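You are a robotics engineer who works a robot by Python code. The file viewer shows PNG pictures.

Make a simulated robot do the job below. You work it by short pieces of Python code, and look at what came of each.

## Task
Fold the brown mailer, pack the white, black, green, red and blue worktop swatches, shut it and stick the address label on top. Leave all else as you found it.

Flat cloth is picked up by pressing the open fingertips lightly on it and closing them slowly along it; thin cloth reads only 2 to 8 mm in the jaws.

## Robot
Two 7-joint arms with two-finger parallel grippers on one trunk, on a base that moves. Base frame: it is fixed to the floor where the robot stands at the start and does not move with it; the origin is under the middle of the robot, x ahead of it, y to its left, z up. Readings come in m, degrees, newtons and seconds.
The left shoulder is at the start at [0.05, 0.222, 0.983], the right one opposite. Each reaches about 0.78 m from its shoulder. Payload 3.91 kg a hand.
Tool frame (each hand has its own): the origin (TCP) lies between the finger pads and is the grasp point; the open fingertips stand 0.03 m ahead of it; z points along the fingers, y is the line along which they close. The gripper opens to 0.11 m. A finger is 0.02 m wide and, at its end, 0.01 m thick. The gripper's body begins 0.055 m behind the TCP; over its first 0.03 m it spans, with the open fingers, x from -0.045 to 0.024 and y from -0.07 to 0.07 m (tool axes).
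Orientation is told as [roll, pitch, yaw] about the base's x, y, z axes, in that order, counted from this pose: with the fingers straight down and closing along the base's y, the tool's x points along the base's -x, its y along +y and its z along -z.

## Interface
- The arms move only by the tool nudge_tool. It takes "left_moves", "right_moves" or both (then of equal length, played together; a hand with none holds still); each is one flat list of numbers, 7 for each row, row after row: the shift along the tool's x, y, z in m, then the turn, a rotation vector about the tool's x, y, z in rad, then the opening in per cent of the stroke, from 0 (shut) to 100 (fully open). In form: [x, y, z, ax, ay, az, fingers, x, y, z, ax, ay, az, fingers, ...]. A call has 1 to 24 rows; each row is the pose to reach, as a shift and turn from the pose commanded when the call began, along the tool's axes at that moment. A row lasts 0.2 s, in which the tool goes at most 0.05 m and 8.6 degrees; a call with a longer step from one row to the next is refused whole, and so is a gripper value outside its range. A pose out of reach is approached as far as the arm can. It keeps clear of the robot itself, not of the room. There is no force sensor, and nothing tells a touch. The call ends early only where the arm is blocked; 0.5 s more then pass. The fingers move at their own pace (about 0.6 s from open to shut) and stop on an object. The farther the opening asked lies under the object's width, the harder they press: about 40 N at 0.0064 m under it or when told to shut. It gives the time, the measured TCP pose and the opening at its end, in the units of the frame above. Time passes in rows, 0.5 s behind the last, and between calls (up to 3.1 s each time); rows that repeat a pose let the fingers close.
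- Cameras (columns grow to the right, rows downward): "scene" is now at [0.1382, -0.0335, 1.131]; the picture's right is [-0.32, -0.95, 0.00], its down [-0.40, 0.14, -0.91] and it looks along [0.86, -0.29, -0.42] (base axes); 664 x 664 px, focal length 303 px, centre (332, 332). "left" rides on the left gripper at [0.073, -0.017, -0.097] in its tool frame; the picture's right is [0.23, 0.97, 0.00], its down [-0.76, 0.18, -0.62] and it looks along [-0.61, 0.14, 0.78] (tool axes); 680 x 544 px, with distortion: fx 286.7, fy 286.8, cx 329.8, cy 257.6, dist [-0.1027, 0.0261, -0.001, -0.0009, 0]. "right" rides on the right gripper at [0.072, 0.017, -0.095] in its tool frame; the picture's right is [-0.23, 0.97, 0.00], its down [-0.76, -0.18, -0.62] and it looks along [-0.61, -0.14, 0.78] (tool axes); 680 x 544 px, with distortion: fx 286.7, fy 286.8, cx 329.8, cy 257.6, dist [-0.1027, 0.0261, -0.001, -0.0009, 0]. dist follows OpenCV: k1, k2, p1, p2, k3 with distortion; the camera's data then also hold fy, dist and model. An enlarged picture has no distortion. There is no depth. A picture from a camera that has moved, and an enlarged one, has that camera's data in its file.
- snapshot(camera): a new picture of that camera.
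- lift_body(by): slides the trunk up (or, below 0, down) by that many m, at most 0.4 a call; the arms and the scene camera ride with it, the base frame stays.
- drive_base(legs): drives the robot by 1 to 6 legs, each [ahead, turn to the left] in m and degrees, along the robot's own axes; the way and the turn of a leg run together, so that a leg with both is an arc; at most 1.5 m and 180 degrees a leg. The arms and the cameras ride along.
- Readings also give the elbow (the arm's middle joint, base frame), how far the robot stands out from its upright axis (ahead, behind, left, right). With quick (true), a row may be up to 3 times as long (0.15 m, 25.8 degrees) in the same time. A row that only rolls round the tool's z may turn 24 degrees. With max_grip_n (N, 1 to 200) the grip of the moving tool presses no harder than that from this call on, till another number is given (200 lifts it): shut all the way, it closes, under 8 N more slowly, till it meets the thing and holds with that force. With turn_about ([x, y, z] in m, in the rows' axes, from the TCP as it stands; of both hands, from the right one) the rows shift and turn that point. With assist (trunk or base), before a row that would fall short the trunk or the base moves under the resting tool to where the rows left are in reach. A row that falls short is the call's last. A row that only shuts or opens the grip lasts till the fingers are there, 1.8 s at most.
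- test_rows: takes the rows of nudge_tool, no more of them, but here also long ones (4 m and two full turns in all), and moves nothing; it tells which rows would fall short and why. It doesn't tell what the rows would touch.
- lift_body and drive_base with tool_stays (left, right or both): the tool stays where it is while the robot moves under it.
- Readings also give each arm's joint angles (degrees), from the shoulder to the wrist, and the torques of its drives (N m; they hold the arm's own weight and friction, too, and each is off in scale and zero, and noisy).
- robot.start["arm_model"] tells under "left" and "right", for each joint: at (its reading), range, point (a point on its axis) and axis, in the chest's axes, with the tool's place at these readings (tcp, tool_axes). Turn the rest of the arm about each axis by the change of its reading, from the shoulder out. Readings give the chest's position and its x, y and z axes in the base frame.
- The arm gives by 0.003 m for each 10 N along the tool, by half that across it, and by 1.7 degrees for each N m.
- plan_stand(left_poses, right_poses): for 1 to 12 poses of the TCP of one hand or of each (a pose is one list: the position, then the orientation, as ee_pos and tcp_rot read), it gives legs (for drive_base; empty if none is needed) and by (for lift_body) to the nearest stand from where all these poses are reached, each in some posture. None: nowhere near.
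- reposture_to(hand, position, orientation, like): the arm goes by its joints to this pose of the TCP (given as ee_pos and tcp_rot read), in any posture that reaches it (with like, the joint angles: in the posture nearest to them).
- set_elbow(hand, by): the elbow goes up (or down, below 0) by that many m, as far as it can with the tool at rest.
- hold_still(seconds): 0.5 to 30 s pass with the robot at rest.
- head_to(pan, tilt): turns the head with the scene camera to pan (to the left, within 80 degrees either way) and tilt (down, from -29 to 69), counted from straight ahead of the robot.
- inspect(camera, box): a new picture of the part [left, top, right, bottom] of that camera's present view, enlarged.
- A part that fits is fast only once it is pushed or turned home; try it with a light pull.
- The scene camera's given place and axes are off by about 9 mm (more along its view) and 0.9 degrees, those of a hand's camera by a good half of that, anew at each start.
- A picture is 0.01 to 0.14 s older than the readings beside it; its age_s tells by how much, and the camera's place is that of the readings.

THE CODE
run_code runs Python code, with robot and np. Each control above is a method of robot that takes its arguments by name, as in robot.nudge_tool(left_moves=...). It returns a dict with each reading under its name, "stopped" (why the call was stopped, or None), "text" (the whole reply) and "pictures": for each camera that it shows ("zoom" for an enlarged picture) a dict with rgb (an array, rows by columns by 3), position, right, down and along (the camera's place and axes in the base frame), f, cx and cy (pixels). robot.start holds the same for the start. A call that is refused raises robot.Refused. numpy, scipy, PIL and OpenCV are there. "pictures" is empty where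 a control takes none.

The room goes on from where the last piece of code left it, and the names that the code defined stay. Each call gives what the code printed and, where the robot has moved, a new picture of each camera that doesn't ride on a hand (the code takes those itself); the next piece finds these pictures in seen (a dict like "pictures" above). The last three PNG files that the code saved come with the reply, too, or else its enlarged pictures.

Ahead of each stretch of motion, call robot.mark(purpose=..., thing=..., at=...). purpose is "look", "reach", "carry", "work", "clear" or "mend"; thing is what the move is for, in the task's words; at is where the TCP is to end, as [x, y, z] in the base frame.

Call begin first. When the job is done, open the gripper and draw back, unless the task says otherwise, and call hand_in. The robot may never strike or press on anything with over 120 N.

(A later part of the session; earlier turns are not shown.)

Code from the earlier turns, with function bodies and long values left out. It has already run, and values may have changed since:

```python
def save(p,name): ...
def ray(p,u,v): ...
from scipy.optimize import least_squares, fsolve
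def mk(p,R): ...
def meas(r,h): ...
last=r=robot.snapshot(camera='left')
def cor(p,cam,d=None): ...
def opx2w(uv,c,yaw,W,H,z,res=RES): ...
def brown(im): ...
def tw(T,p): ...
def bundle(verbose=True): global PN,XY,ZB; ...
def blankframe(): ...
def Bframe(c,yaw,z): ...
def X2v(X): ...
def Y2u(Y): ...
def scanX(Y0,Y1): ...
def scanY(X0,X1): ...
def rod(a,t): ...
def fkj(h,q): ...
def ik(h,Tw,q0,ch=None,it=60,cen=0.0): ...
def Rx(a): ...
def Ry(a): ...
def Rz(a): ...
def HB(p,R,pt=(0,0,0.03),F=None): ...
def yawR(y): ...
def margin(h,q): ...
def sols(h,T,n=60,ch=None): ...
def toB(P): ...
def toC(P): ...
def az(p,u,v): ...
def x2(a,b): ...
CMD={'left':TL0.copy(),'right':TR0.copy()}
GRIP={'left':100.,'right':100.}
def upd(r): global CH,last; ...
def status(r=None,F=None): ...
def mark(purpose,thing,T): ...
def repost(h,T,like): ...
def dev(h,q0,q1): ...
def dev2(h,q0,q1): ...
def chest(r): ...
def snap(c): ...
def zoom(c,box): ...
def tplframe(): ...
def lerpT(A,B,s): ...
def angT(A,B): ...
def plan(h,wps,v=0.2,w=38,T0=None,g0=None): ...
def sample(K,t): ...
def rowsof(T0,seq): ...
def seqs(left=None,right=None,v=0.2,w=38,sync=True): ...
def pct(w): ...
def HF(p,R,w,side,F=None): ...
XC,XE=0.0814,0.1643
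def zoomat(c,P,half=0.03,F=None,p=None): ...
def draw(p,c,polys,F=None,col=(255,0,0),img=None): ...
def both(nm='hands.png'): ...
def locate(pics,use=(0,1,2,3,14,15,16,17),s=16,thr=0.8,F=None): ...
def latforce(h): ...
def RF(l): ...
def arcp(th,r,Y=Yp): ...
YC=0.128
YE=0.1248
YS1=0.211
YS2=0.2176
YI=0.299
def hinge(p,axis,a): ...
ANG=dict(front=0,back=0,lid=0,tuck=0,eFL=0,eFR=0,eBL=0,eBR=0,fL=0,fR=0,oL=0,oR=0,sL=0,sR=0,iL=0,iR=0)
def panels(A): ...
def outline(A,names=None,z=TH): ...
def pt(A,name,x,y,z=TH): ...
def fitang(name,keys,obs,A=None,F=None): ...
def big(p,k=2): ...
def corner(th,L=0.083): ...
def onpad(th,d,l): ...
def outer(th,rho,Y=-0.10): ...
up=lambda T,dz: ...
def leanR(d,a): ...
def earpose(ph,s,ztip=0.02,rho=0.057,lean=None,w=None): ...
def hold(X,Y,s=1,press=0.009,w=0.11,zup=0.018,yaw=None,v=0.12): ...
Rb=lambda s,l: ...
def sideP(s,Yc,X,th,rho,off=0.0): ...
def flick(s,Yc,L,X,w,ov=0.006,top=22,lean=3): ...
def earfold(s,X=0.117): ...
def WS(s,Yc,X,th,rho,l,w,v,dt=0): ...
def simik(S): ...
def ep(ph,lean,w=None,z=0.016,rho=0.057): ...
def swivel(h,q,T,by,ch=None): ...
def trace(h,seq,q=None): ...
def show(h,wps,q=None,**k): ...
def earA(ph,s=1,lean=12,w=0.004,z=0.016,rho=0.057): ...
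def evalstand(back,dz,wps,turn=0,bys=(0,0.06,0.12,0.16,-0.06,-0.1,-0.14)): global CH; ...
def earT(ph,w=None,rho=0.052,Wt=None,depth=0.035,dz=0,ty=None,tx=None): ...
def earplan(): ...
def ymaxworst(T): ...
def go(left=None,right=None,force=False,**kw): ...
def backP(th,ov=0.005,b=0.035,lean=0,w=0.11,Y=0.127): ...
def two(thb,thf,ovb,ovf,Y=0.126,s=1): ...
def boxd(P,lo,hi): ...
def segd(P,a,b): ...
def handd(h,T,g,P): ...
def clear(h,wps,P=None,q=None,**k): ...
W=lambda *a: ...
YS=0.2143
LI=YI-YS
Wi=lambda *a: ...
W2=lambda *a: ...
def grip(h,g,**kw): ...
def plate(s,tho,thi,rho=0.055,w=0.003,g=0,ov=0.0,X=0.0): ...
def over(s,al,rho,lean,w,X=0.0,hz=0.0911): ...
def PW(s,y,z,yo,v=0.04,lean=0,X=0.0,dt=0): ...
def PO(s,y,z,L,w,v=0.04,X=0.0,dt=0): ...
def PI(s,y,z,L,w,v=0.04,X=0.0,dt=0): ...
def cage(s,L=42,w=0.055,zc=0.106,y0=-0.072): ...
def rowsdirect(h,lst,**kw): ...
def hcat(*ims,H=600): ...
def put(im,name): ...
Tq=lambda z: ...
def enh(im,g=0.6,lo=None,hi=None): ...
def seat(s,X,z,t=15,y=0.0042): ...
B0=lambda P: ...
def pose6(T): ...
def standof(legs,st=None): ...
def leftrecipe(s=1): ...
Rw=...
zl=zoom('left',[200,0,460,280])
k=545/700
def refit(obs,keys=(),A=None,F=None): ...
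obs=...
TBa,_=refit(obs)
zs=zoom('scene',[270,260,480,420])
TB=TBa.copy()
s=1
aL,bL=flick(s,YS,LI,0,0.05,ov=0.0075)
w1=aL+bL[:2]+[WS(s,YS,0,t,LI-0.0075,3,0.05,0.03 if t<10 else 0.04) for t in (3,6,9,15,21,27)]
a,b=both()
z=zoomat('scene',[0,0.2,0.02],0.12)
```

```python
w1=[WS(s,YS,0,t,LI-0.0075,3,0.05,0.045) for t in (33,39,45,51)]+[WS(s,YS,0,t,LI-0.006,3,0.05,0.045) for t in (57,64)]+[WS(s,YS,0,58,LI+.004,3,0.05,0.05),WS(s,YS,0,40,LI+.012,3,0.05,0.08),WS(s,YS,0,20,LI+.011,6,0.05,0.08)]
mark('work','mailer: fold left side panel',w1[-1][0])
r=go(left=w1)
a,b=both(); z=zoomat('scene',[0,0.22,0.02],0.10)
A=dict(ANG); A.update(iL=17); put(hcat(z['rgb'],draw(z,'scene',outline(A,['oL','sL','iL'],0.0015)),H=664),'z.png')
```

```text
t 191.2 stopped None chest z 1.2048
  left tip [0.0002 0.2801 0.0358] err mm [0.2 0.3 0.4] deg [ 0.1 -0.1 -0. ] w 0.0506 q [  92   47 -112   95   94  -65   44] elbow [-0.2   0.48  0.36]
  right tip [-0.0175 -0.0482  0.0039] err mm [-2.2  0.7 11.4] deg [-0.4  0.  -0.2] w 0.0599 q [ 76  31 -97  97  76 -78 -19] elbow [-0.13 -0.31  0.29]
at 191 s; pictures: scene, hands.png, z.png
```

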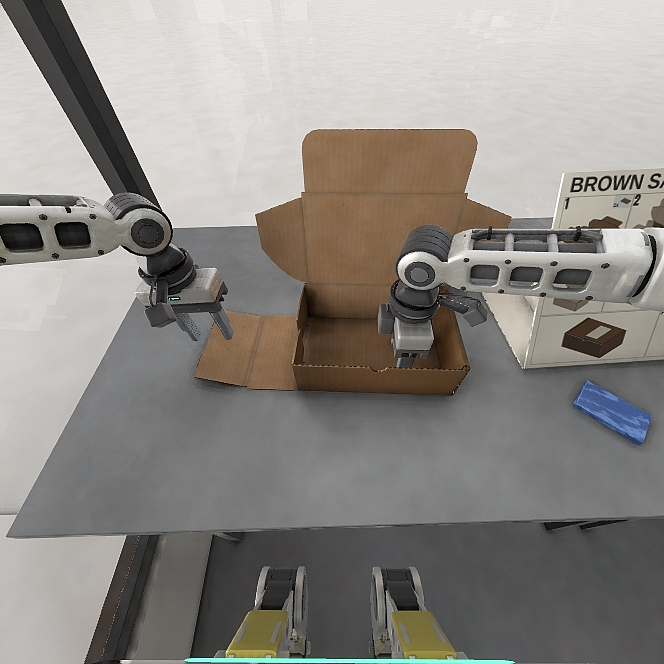

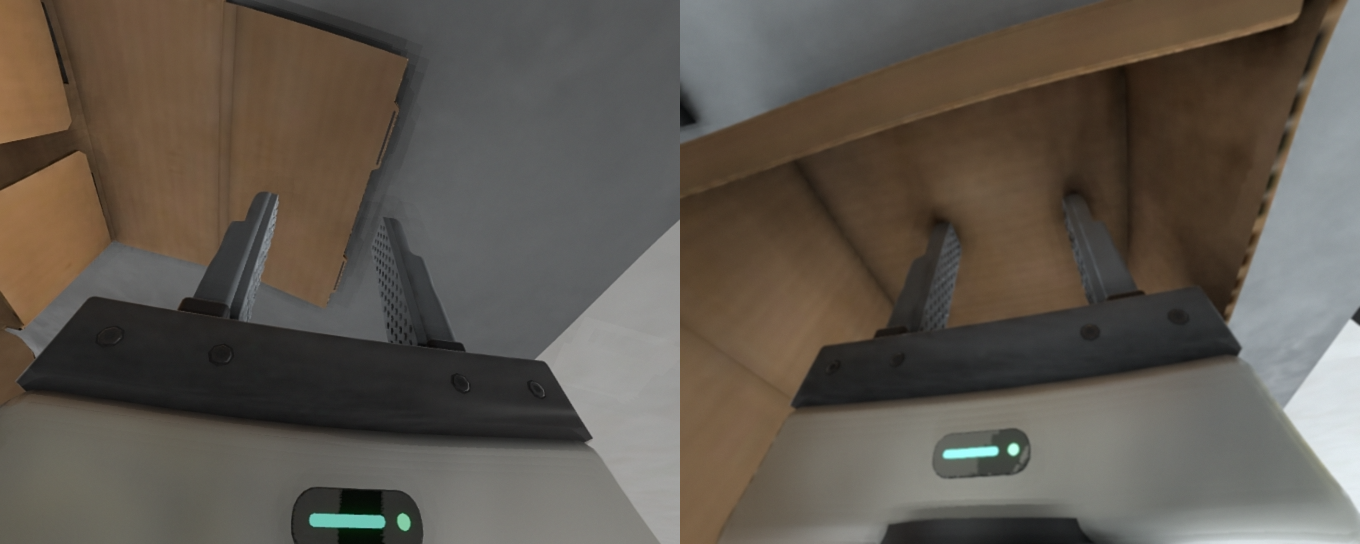

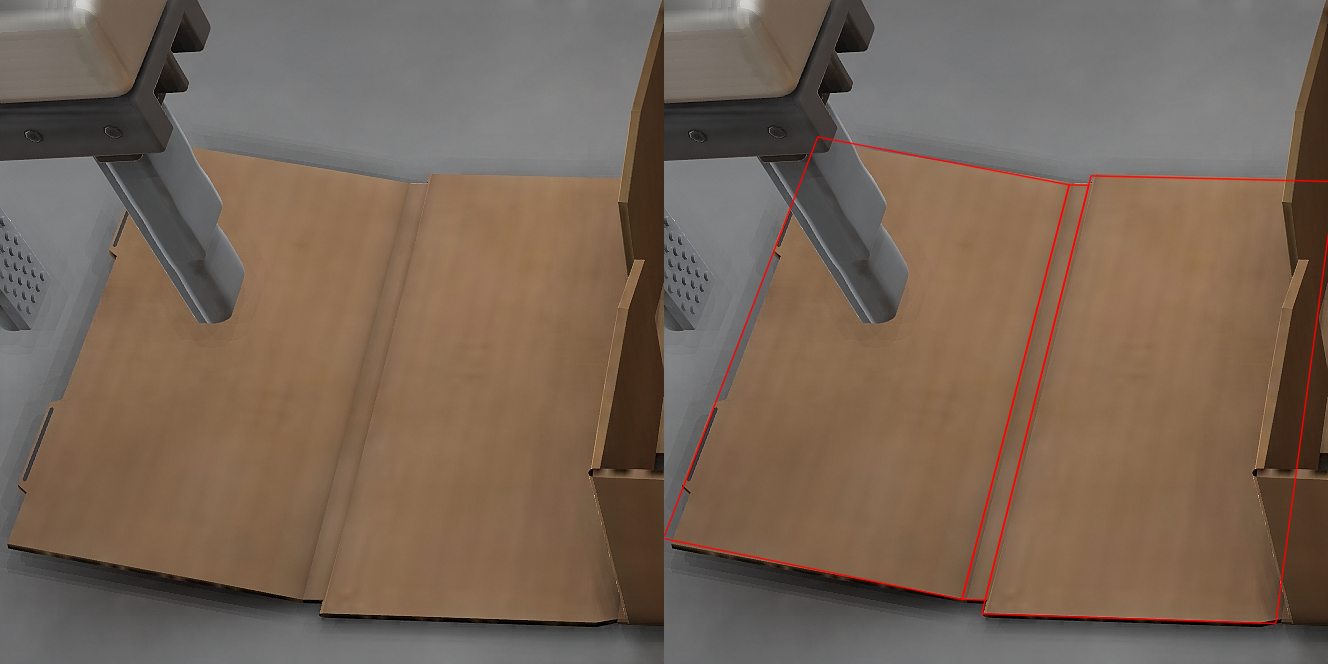

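```python
w2=[WS(s,YS2,0,t,rho,l,w_,v_) for t,rho,l,w_,v_ in[(6,.09,12,.05,.07),(8,.076,14,.05,.04),(21,.072,15,.05,.05),(35,.067,15,.05,.05),(52,.06,14,.04,.05),(67,.056,13,.025,.04),(78,.055,12,.010,.03)]]
w2+=[plate(s,0,78,rho=0.055)+(0.03,0.6)]
print([round(ymaxworst(w[0]),3) for w in w2])
mark('work','mailer: fold left side panel',w2[-1][0])
r=go(left=w2)
a,b=both(); z=zoomat('scene',[0,0.22,0.04],0.10)
A=dict(ANG); A.update(iL=78); put(hcat(z['rgb'],draw(z,'scene',outline(A,['oL','sL','iL'],0.0015)),H=664),'z.png')
```

```text
[np.float64(0.369), np.float64(0.366), np.float64(0.367), np.float64(0.363), np.float64(0.356), np.float64(0.351), np.float64(0.348), np.float64(0.349)]
t 194.1 stopped None chest z 1.2022
  left tip [0.0004 0.23   0.0577] err mm [0.4 1.  2.4] deg [-0.2 -0.   0.2] w 0.0017 q [  94   44 -111   97  100  -63   46] elbow [-0.19  0.47  0.36]
  right tip [-0.0174 -0.0481  0.0039] err mm [-2.1  0.8 11.4] deg [-0.4  0.  -0.2] w 0.0599 q [ 77  31 -98  97  77 -78 -19] elbow [-0.13 -0.31  0.29]
at 194 s; pictures: scene, hands.png, z.png
```

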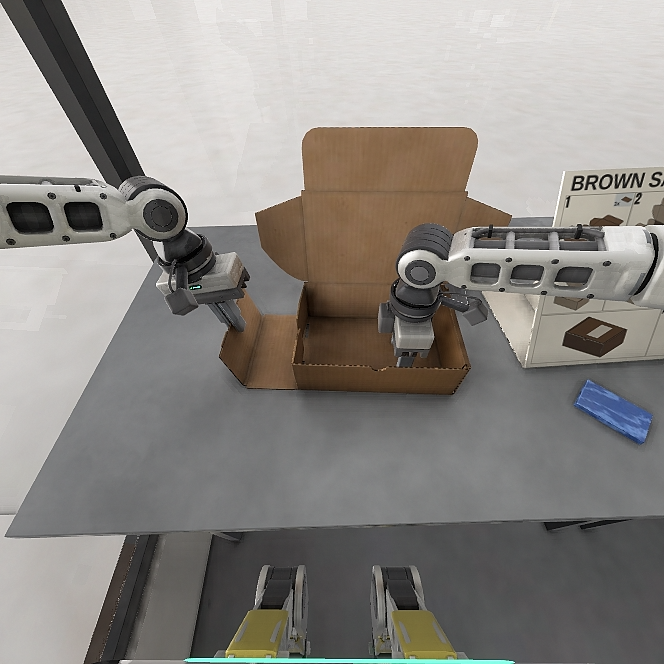

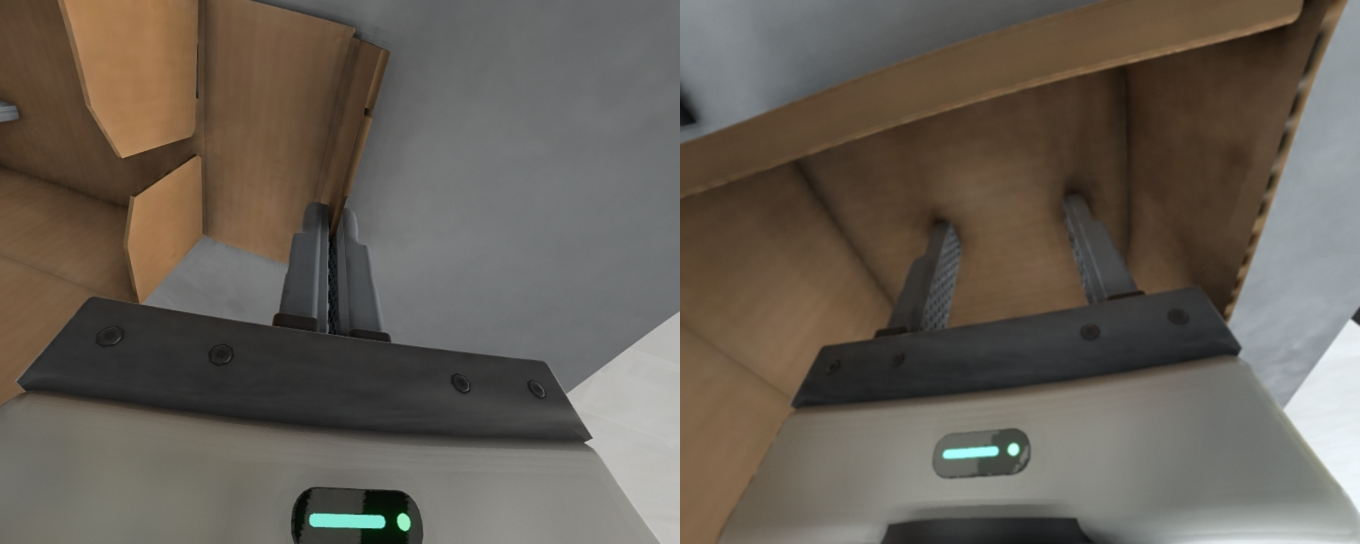

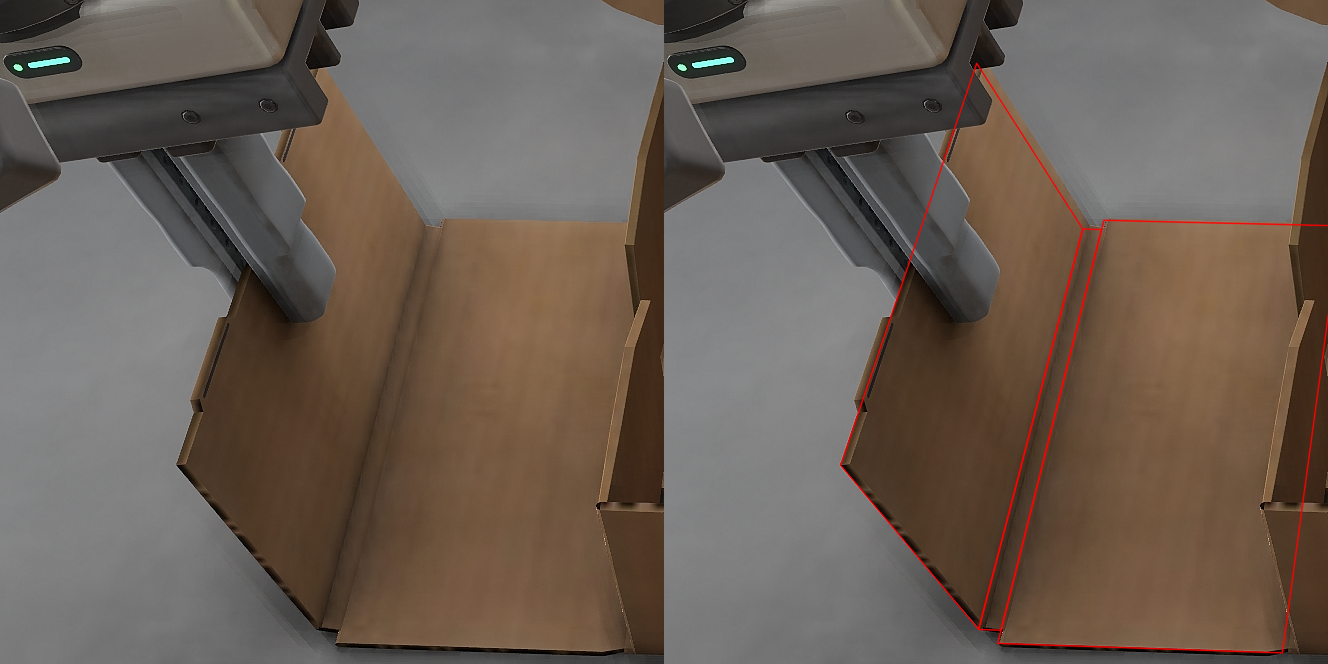

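```python
w3=[plate(s,a_,b_,rho=0.0565)+(v_,) for a_,b_,v_ in[(8,80,.04),(18,82,.05),(30,85,.06),(43,88,.07),(56,92,.07),(69,95,.07),(80,98,.05),(89.5,100,.04)]]
w4=[over(s,12,0.056,-6,0.012)+(0.04,0.4),over(s,18,0.050,4,0.030)+(0.04,),over(s,30,0.043,14,0.046)+(0.04,),over(s,45,0.042,25,0.046)+(0.04,),over(s,61,0.042,36,0.046)+(0.04,)]
def handpts(h,T,g,n=5):
    w=g*0.0011/2; sy=-0.017 if h=='left' else 0.017; G=np.linspace(0,1,n); P=[]
    for lo,hi in[([-.011,w,-.055],[.011,w+.016,.03]),([-.011,-w-.016,-.055],[.011,-w,.03]),([-.025,-.073,-.125],[.025,.073,-.055]),([-.047,-.03,-.13],[0,.03,-.065]),([.06,sy-.02,-.125],[.1,sy+.02,-.085])]:
        lo,hi=np.array(lo),np.array(hi); P+=[lo+(hi-lo)*[a,b,c] for a in G for b in G for c in G]
    P+=[[0.05*np.cos(t),0.05*np.sin(t),z] for t in np.linspace(0,2*np.pi,16) for z in(-.13,-.16,-.19,-.22)]
    return tw(T,P)
def handclear(h,wps,**k):
    o='left' if h=='right' else 'right'; P=handpts(o,meas(last,o),GRIP[o]); clear(h,wps,P=P,**k)
handclear('left',w3+w4); print(max(ymaxworst(w[0]) for w in w3+w4))
mark('work','mailer: fold left side panel',w4[-1][0])
r=go(left=w3+w4)
a,b=both(); z=zoomat('scene',[0,0.11,0.08],0.10)
A=dict(ANG); A.update(oL=90,iL=61); put(hcat(z['rgb'],draw(z,'scene',outline(A,['oL','sL','iL'],0.0015)),H=664),'z.png')
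```

```text
left {'fing': 0.042, 'body': 0.024, 'cam': 0.072, 'wrist': 0.054, 'fore': 0.087, 'upper': 0.315}
0.345745486563361
t 199.4 stopped None chest z 1.1986
  left tip [0.0018 0.076  0.1275] err mm [1.8 2.6 1.2] deg [-0.4 -0.1 -0.1] w 0.046 q [ 88  36 -96  97 111 -53  49] elbow [-0.16  0.44  0.34]
  right tip [-0.0163 -0.0485  0.0031] err mm [-1.   0.4 10.6] deg [-0.3  0.  -0.2] w 0.0599 q [ 77  31 -97  97  77 -78 -19] elbow [-0.13 -0.3   0.29]
at 199 s; pictures: scene, hands.png, z.png
```

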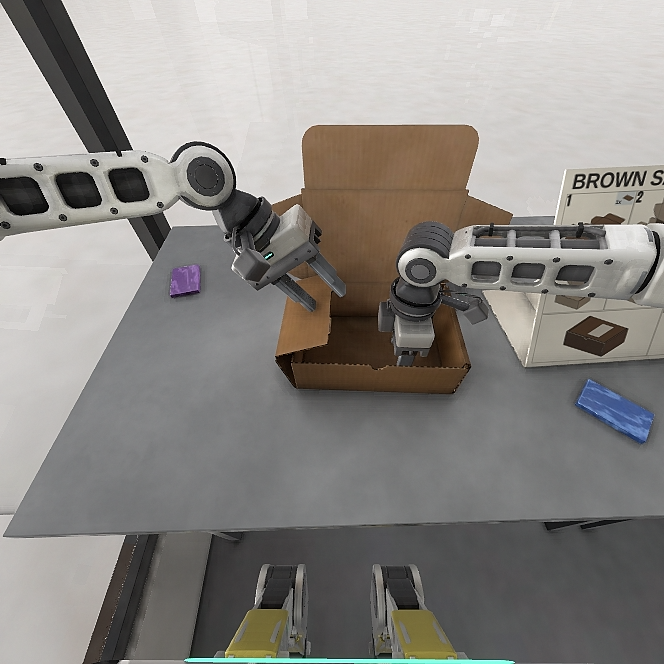

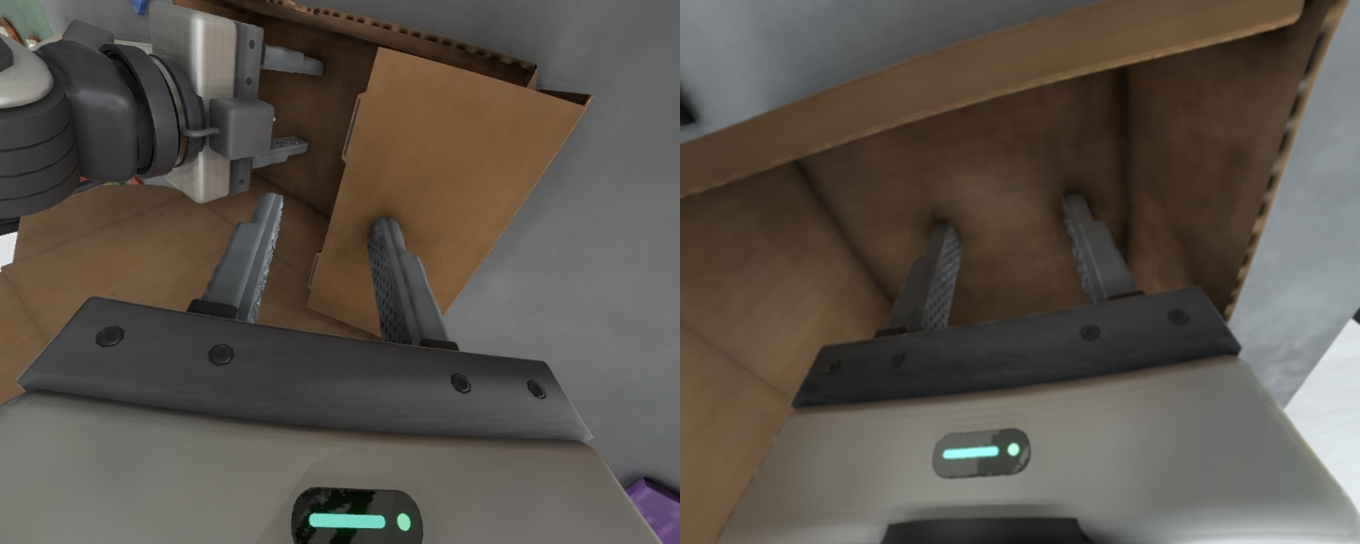

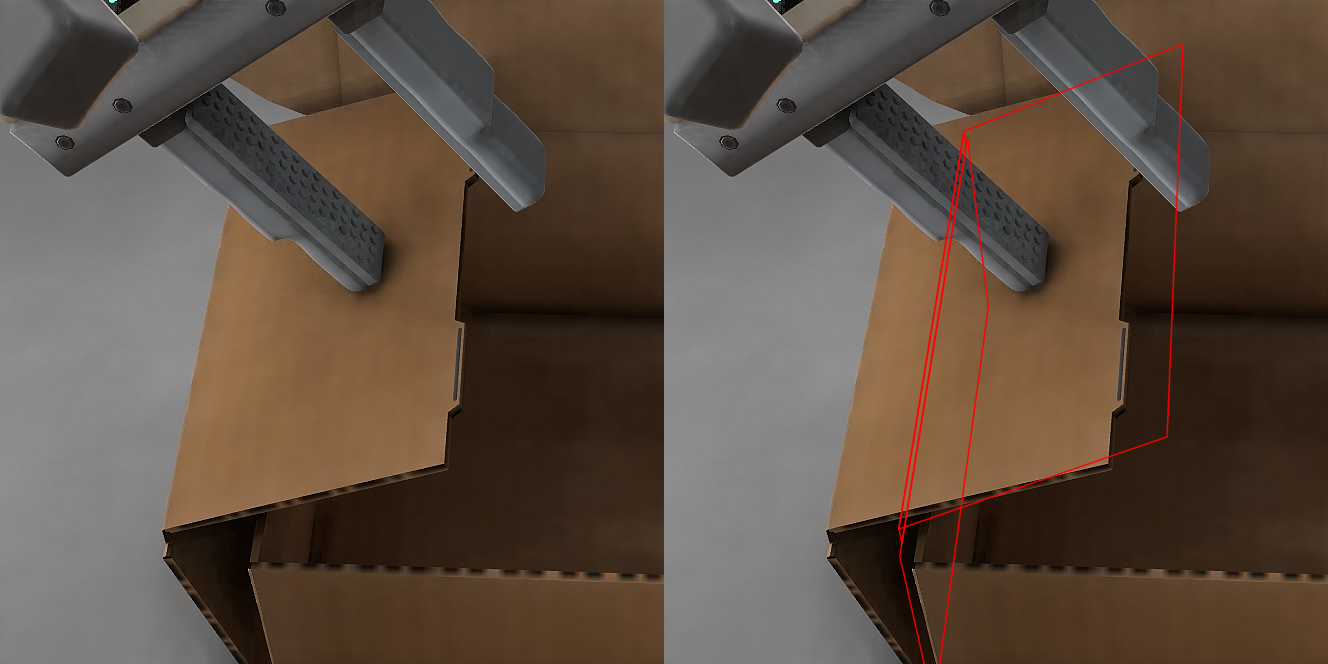

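```python
wa=[PO(s,0.035,0.1135,36,0.004,0.03,dt=1.0),PI(s,0.012,0.116,32,0.004,0.05),PI(s,-0.020,0.107,28,0.004,0.05),PI(s,-0.020,0.106,27,0.066,0.05,dt=1.2)]
wb=[PI(s,-0.010,0.101,42,0.066,0.04,dt=0.7),PO(s,-0.030,0.060,42,0.055,0.04),PO(s,-0.003,0.061,42,0.055,0.04),PO(s,-0.0025,0.058,22,0.055,0.04,dt=0.8)]
print([round(ymaxworst(w[0]),3) for w in wa+wb]); handclear('left',wa+wb)
mark('work','mailer: fold left side panel',wa[-1][0])
r=go(left=wa)
a,b=both(); z=zoomat('scene',[0,0.15,0.08],0.10)
A=dict(ANG); A.update(oL=62,iL=70); put(hcat(z['rgb'],draw(z,'scene',outline(A,['oL','sL','iL'],0.0015)),H=664),'z.png')
```

```text
[np.float64(0.32), np.float64(0.329), np.float64(0.34), np.float64(0.353), np.float64(0.364), np.float64(0.352), np.float64(0.338), np.float64(0.295)]
left {'fing': 0.05, 'body': 0.067, 'cam': 0.127, 'wrist': 0.114, 'fore': 0.137, 'upper': 0.368}
t 203.1 stopped None chest z 1.1986
  left tip [0.0016 0.1791 0.0917] err mm [1.6 1.7 0.7] deg [-0.4  0.  -0. ] w 0.0662 q [  89   47 -100   98  109  -60   41] elbow [-0.2   0.48  0.34]
  right tip [-0.0162 -0.0484  0.0031] err mm [-0.9  0.5 10.6] deg [-0.3  0.  -0.1] w 0.0599 q [ 77  31 -97  97  77 -78 -19] elbow [-0.13 -0.3   0.29]
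at 203 s; pictures: scene, hands.png, z.png
```

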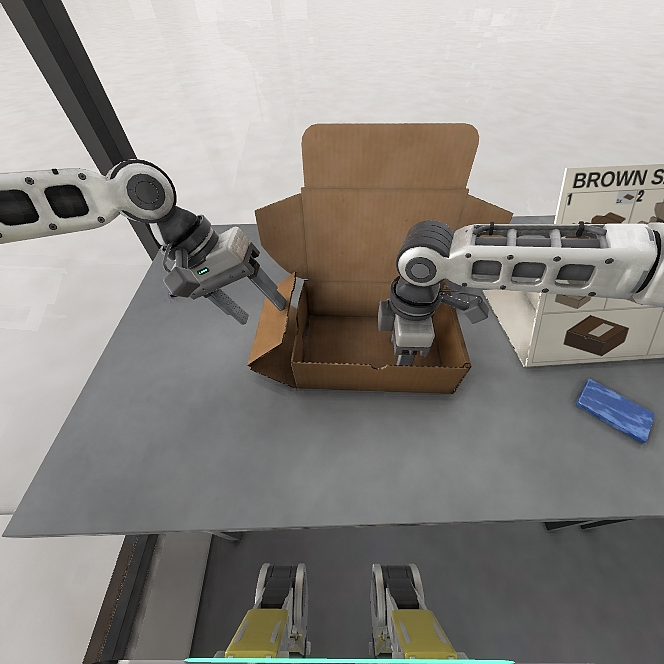

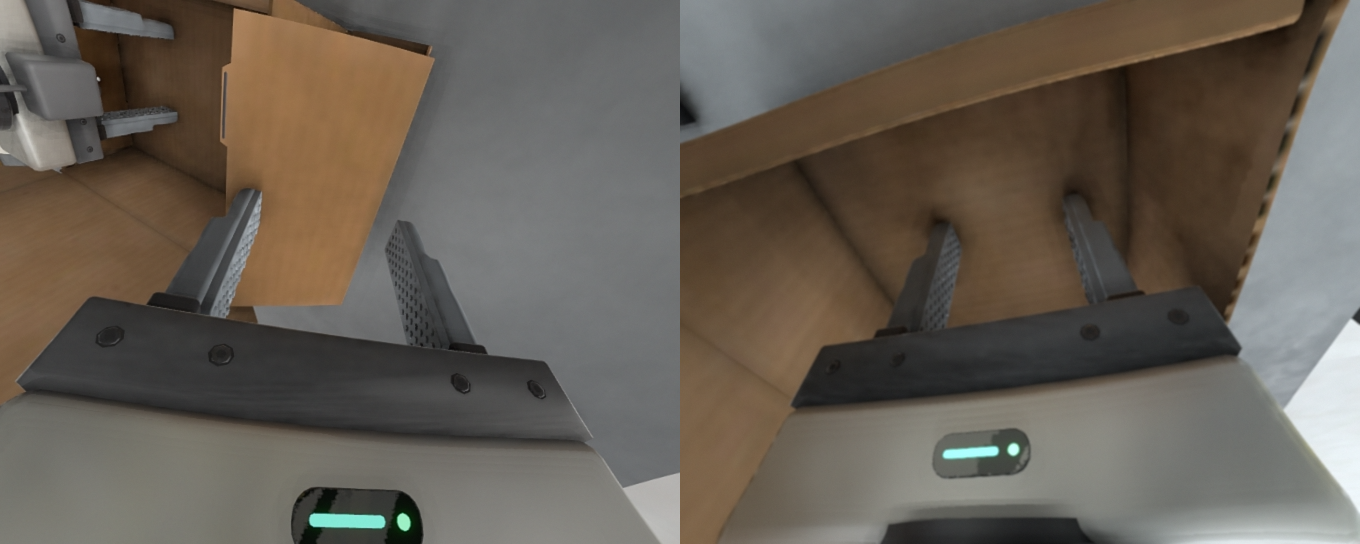

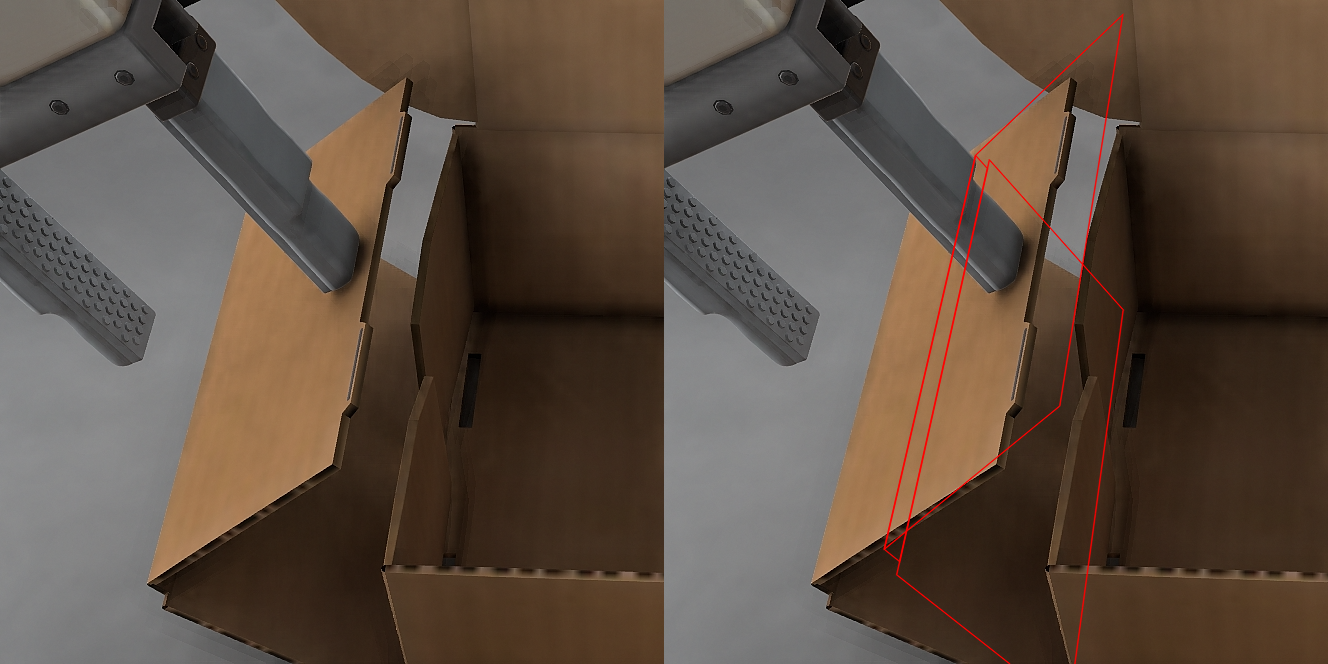

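```python
A=dict(ANG); A.update(oL=44,sL=3,iL=90)
obs=[(z,'scene','iL',(-0.0757,YI,0.0),(333,463)),(z,'scene','iL',(0.0757,YI,0.0),(406,77)),(z,'scene','iL',(-0.0785,YS2,0.0),(147,582)),(z,'scene','oL',(-0.0828,YS1,0.0),(163,606)),
     (a,'left','iL',(-0.0757,YI,0.0),(234,10)),(a,'left','iL',(-0.0785,YS2,0.0),(435,57)),(a,'left','iL',(0.0785,YS2,0.0),(343,304)),(z,'scene','front',(-XE,YE,0.003),(388,565))]
Fx,A=refit(obs,['oL','sL','iL'],A)
yz=lambda P:np.round([YC-P[1],P[2]],4)
print('hinge',yz(pt(A,'iL',0,YS2,0.0015)),'end',yz(pt(A,'iL',0,YI,0.0)))
M=meas(last,'left'); w=last['left_grip_width']
print('Pi',yz(toB(tw(M,[0,-w/2,.03]))[0]),'back',yz(toB(tw(M,[0,-w/2-.01,.03]))[0]),'Po',yz(toB(tw(M,[0,w/2,.03]))[0]))
```

```text
dx,dy mm [ 1.  -1.1] yaw 0.07 {'oL': 41.2, 'sL': 1.7, 'iL': 95.4} res mm [0.2 0.2 0.4 0.7 0.9 0.2 0.5 1.7]
hinge [-0.0672  0.0607] end [-0.0075  0.116 ]
Pi [-0.0217  0.107 ] back [-0.0128  0.1116] Po [-0.0805  0.0765]
at 203 s; pictures: none, as the robot has not moved
```

```python
wb=[PI(s,-0.017,0.100,27,0.078,0.03,dt=0.6),PI(s,-0.012,0.095,42,0.078,0.04,dt=0.6),PI(s,-0.008,0.099,42,0.057,0.04,dt=0.8),PO(s,-0.030,0.060,42,0.057,0.04),PO(s,-0.002,0.061,42,0.057,0.04),PO(s,-0.0015,0.058,22,0.057,0.04,dt=0.8)]
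print([round(ymaxworst(w[0]),3) for w in wb]); handclear('left',wb)
mark('work','mailer: fold left side panel',wb[-1][0])
r=go(left=wb)
a,b=both(); z=zoomat('scene',[0,0.11,0.07],0.10)
A=dict(ANG); A.update(oL=90,sL=3,iL=100); put(hcat(z['rgb'],draw(z,'scene',outline(A,['oL','sL','iL'],0.0015)),H=664),'z.png')
```

```text
[np.float64(0.353), np.float64(0.365), np.float64(0.362), np.float64(0.352), np.float64(0.337), np.float64(0.294)]
left {'fing': 0.064, 'body': 0.067, 'cam': 0.125, 'wrist': 0.112, 'fore': 0.135, 'upper': 0.368}
t 207.7 stopped None chest z 1.2057
  left tip [0.0013 0.1048 0.0689] err mm [1.3 1.7 0.3] deg [0.1 0.2 0.2] w 0.0568 q [  90   32 -106   94  102  -56   55] elbow [-0.15  0.42  0.35]
  right tip [-0.0163 -0.0484  0.0031] err mm [-1.   0.6 10.6] deg [-0.3  0.  -0.1] w 0.0599 q [ 76  31 -98  97  76 -78 -19] elbow [-0.13 -0.3   0.29]
at 208 s; pictures: scene, hands.png, z.png
```

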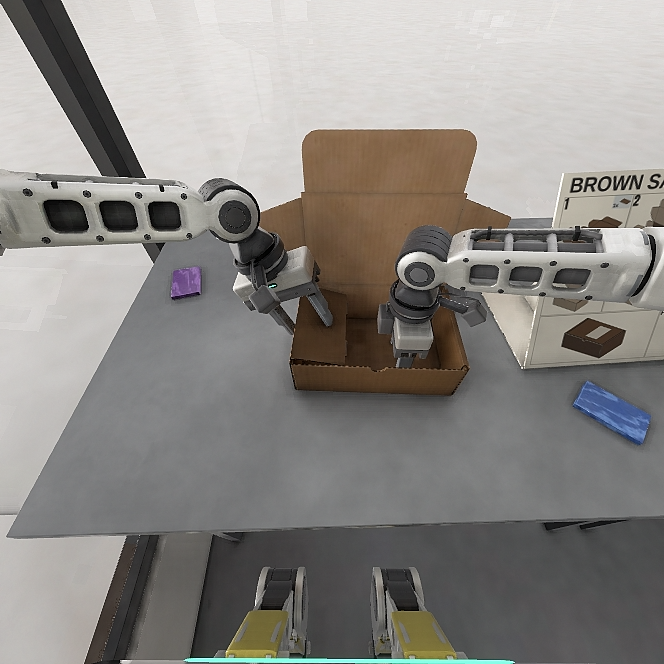

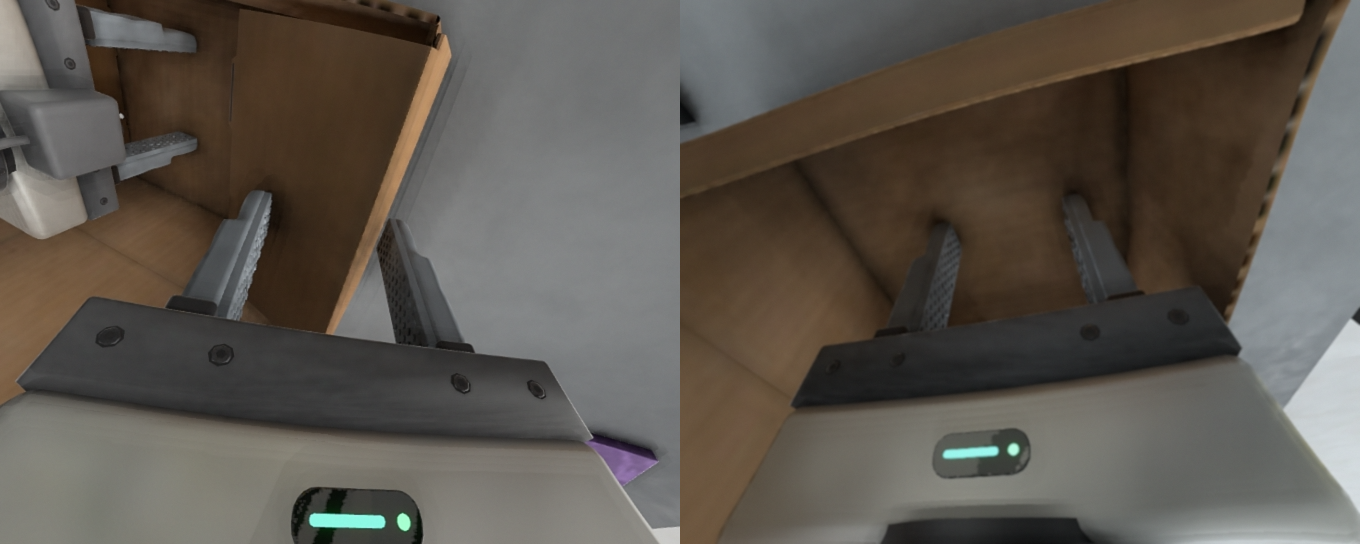

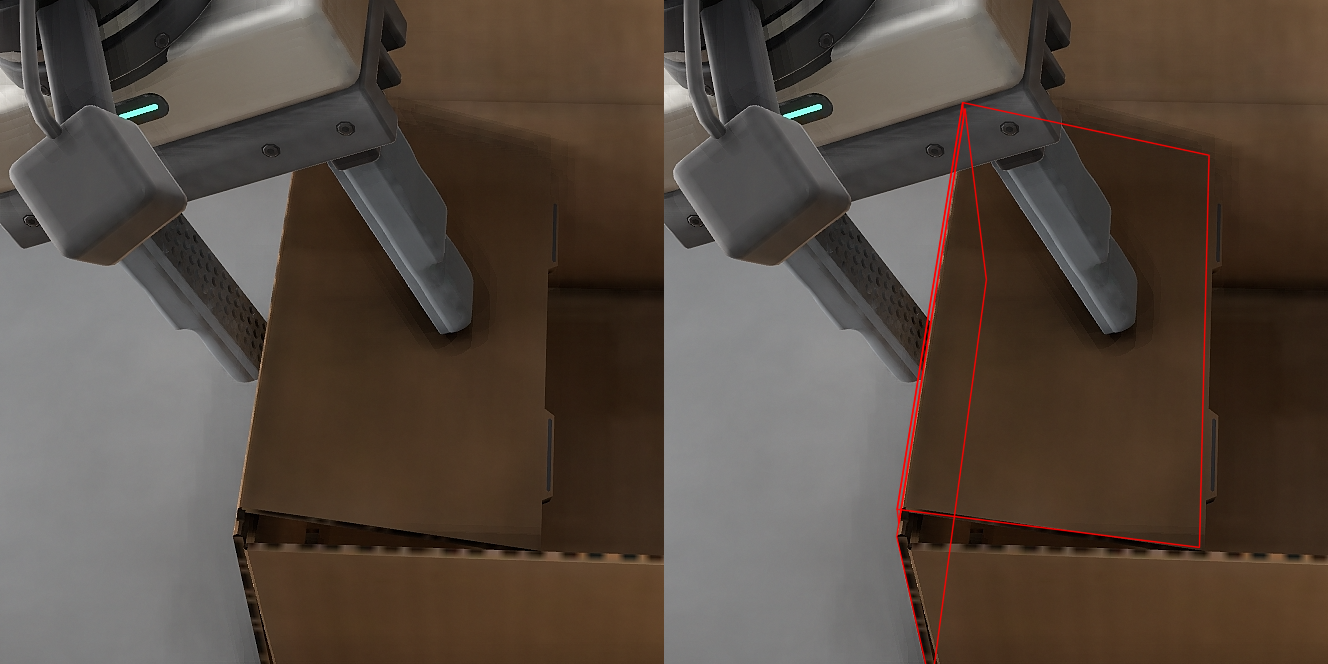

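```python
tab=[(-0.002,0.056,17,0.057),(-0.002,0.054,12,0.057),(-0.002,0.051,7,0.057),(-0.0025,0.047,3,0.053),(-0.003,0.043,0,0.049),(-0.0035,0.040,0,0.045),(-0.0035,0.038,0,0.041),(-0.0035,0.036,0,0.037),
     (-0.0035,0.035,0,0.033),(-0.0035,0.034,0,0.029),(-0.0035,0.033,0,0.025)]
lst=[PO(s,*t)[:2] for t in tab]
lst+=[(seat(s,0.004,0.030,t=4,y=0.0075),pct(0.021)),(seat(s,0.009,0.026,t=9,y=0.006),pct(0.017)),(seat(s,0.015,0.021,t=14,y=0.0055),pct(0.013)),(seat(s,0.015,0.017,y=0.005),pct(0.008)),
      (seat(s,0.015,0.012,y=0.005),pct(0.008)),(seat(s,0.015,0.007,y=0.005),pct(0.008)),(seat(s,0.015,0.002,y=0.005),pct(0.008)),(seat(s,0.015,-0.002,y=0.005),pct(0.008)),
      (seat(s,0.015,-0.0025,y=0.005),pct(0.0035)),(seat(s,0.015,-0.0025,y=0.005),pct(0.0035))]
print(len(lst),max(ymaxworst(T) for T,g in lst)); handclear('left',lst)
t=robot.test_rows(left_moves=rowsof(CMD['left'],lst))['text']; print(t); assert 'short' not in t
mark('work','mailer: left inner wall, seat tabs',lst[-1][0])
r=rowsdirect('left',lst)
z1=zoomat('left',[-0.078,0.124,0.085],0.01); z2=zoomat('left',[-0.03,0.12,0.004],0.02)
put(hcat(enh(z1['rgb']),enh(z2['rgb'])),'z2.png'); a,b=both()
```

```text
21 0.2799474074030647
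left {'fing': 0.063, 'body': 0.034, 'cam': 0.079, 'wrist': 0.059, 'fore': 0.062, 'upper': 0.323}
every row is in reach
t 212.4 stopped None chest z 1.2027
  left tip [0.0147 0.1258 0.0115] err mm [-0.3  2.8 14. ] deg [-0.   0.1  0.2] w 0.0085 q [  94   19 -121   97   74  -58   83] elbow [-0.13  0.36  0.37]
  right tip [-0.0162 -0.0482  0.0032] err mm [-0.9  0.7 10.7] deg [-0.3 -0.1 -0.1] w 0.0598 q [ 77  31 -97  96  77 -78 -19] elbow [-0.13 -0.31  0.29]
at 212 s; pictures: scene, z2.png, hands.png
```

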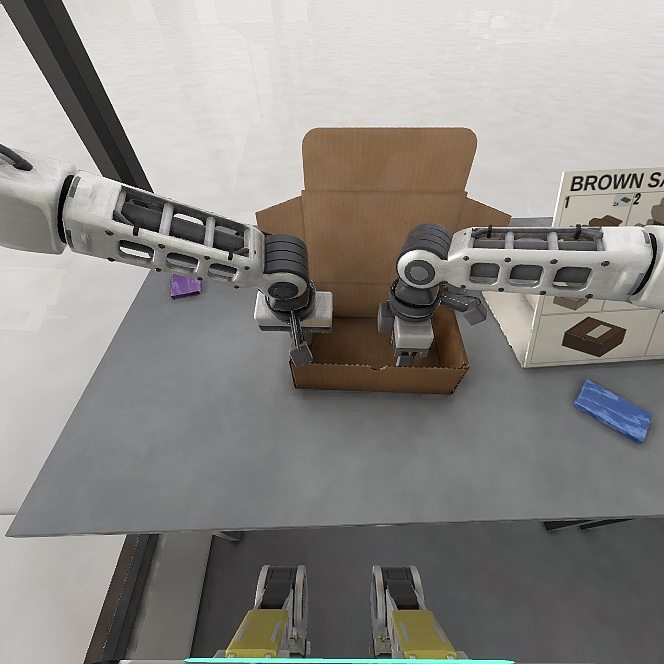

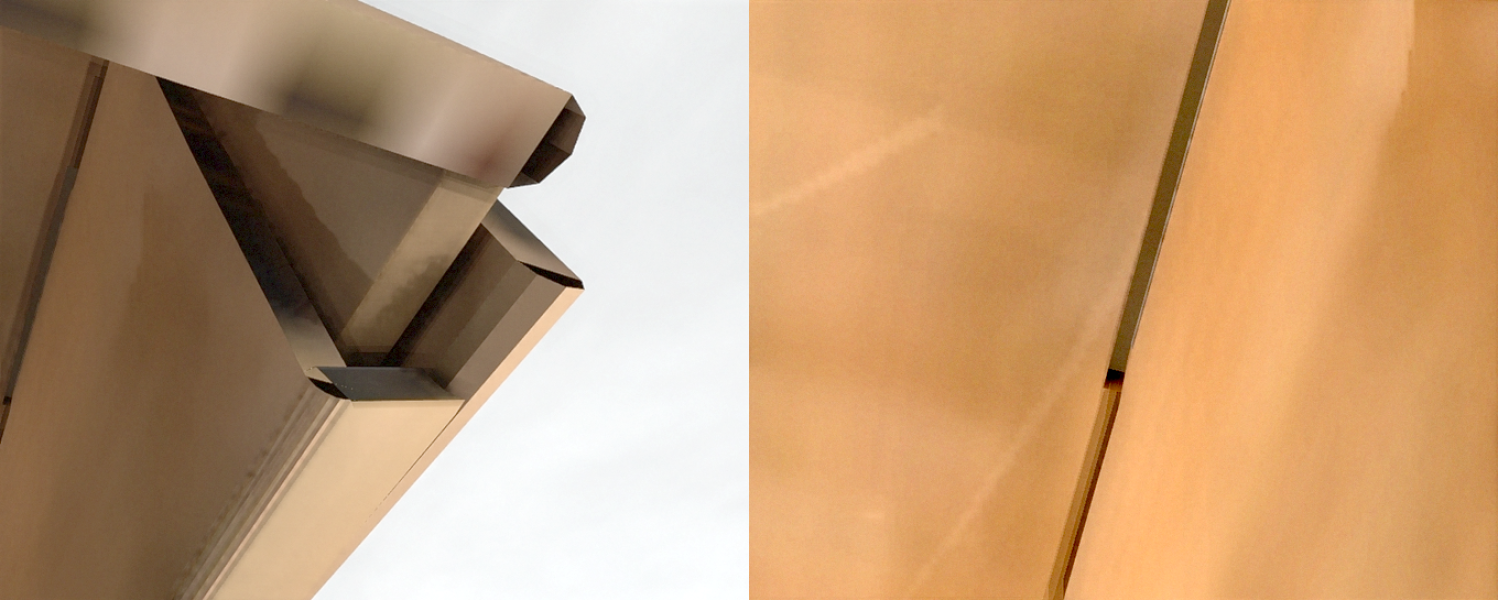

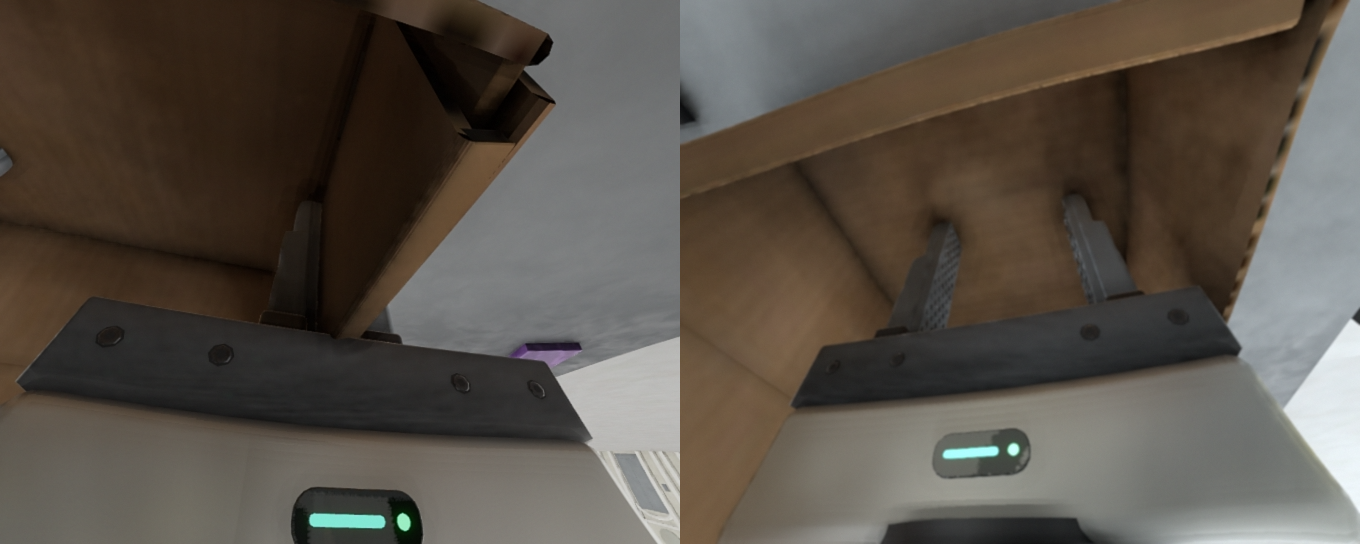

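```python
lst=[(seat(s,0.015,-0.002,y=0.0052),pct(0.008)),(seat(s,0.015,-0.002,y=0.0055),pct(0.012)),(seat(s,0.015,0.002,y=0.0075),pct(0.020)),(seat(s,0.014,0.013,y=0.009),pct(0.024)),(seat(s,0.010,0.028,y=0.009,t=10),pct(0.024))]
mark('work','mailer: seat and check left tabs',lst[-1][0])
r=rowsdirect('left',lst)
z2=zoomat('left',[-0.043,0.12,0.004],0.02); z1=zoomat('left',[-0.078,0.124,0.085],0.012)
put(hcat(enh(z2['rgb']),enh(z1['rgb'])),'z2.png'); a,b=both()
```

```text
t 214.1 stopped None chest z 1.2003
  left tip [0.011  0.1175 0.0273] err mm [ 1.  -1.5 -0.7] deg [-0.3 -0.2  0.2] w 0.0238 q [  96   19 -119   96   83  -60   77] elbow [-0.13  0.36  0.37]
  right tip [-0.0161 -0.0482  0.0031] err mm [-0.8  0.7 10.6] deg [-0.3  0.  -0.1] w 0.0598 q [ 77  31 -97  97  77 -78 -19] elbow [-0.13 -0.31  0.29]
at 214 s; pictures: scene, z2.png, hands.png
```

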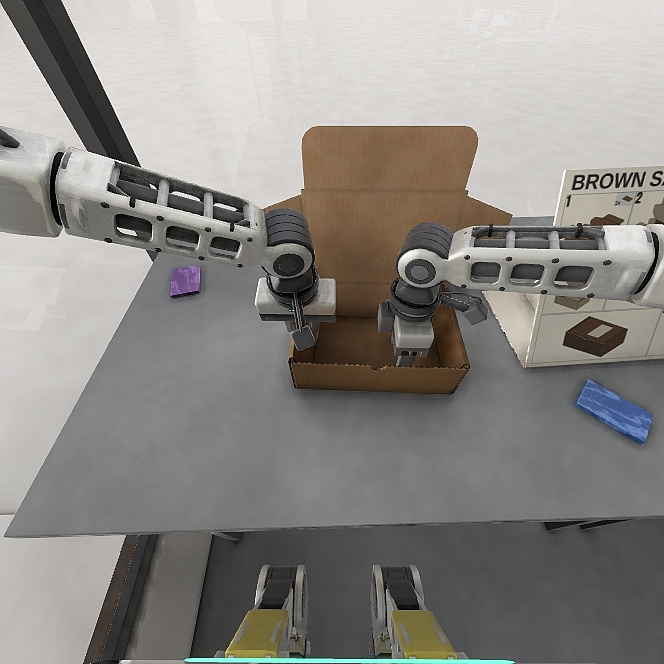

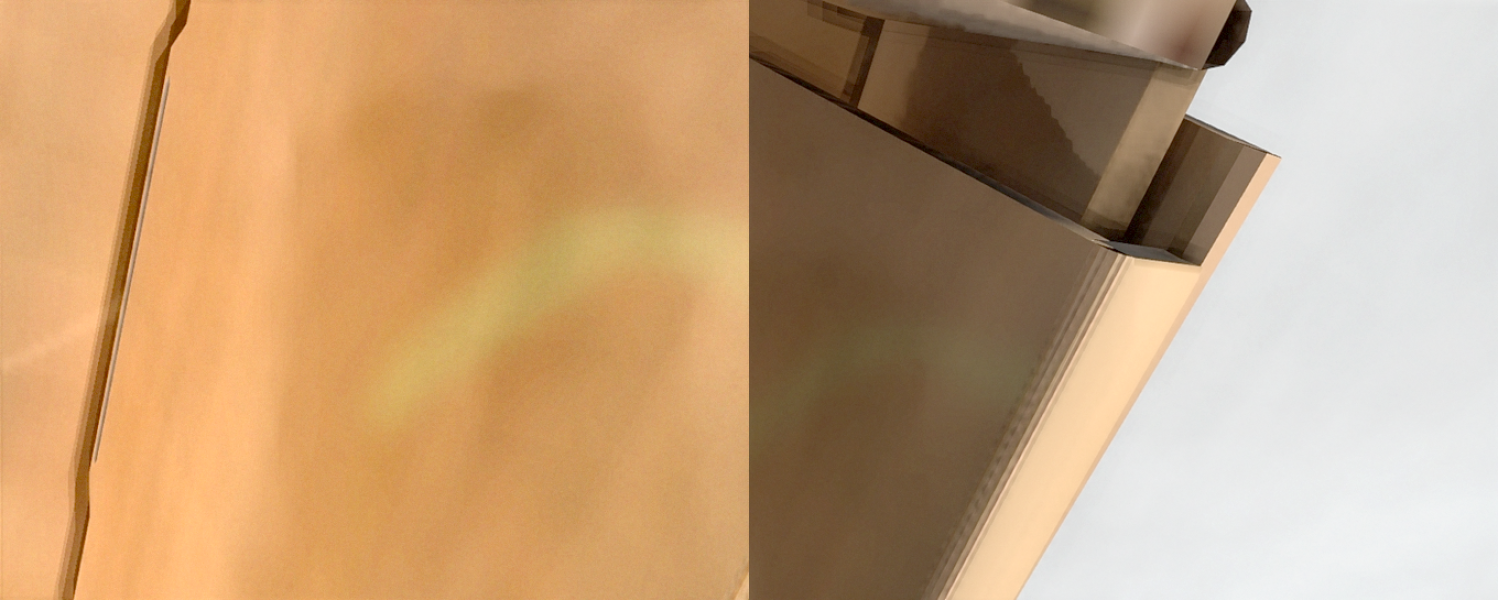

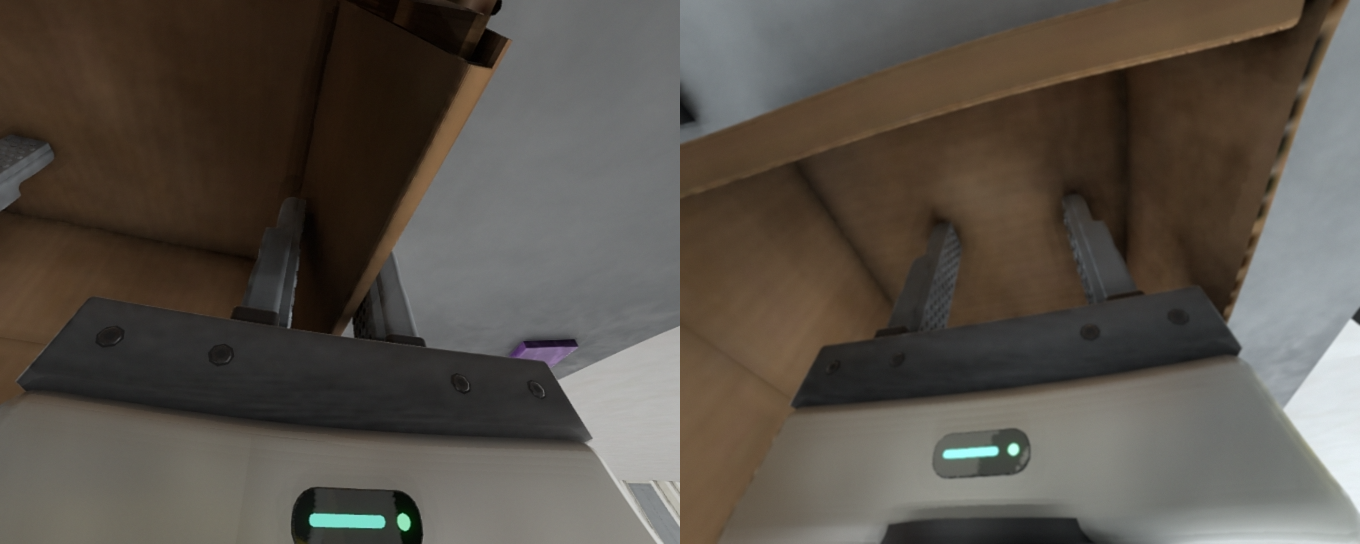

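```python
Y_=0.003
lst=[(seat(s,0.013,0.024,t=13,y=0.007),pct(0.019)),(seat(s,0.015,0.021,y=0.005),pct(0.013)),(seat(s,0.015,0.018,y=Y_),pct(0.0078)),(seat(s,0.015,0.011,y=Y_),pct(0.0078)),(seat(s,0.015,0.002,y=Y_),pct(0.0078)),
     (seat(s,0.015,-0.008,y=Y_),pct(0.0078)),(seat(s,0.015,-0.009,y=Y_),pct(0.0078)),(seat(s,0.015,-0.001,y=Y_),pct(0.0078))]
mark('work','mailer: press left wall top, seat tabs',lst[-1][0])
r=rowsdirect('left',lst); print(r['left_joint torques'])
z1=zoomat('left',[-0.078,0.124,0.085],0.01); z2=zoomat('left',[-0.03,0.12,0.004],0.02)
put(hcat(enh(z1['rgb']),enh(z2['rgb'])),'z2.png')
```

```text
t 216.0 stopped None chest z 1.2022
  left tip [0.015  0.1261 0.008 ] err mm [-0.   1.1  9. ] deg [0.1 0.5 0. ] w 0.0096 q [  94   19 -121   97   74  -57   83] elbow [-0.13  0.36  0.37]
  right tip [-0.0164 -0.0479  0.0032] err mm [-1.1  1.  10.7] deg [-0.2 -0.1  0.1] w 0.0597 q [ 77  31 -97  97  77 -78 -19] elbow [-0.13 -0.31  0.29]
[6.32, -0.15, 0.17, -0.69, 0.18, -0.01, 0.1]
at 216 s; pictures: scene, z2.png
```

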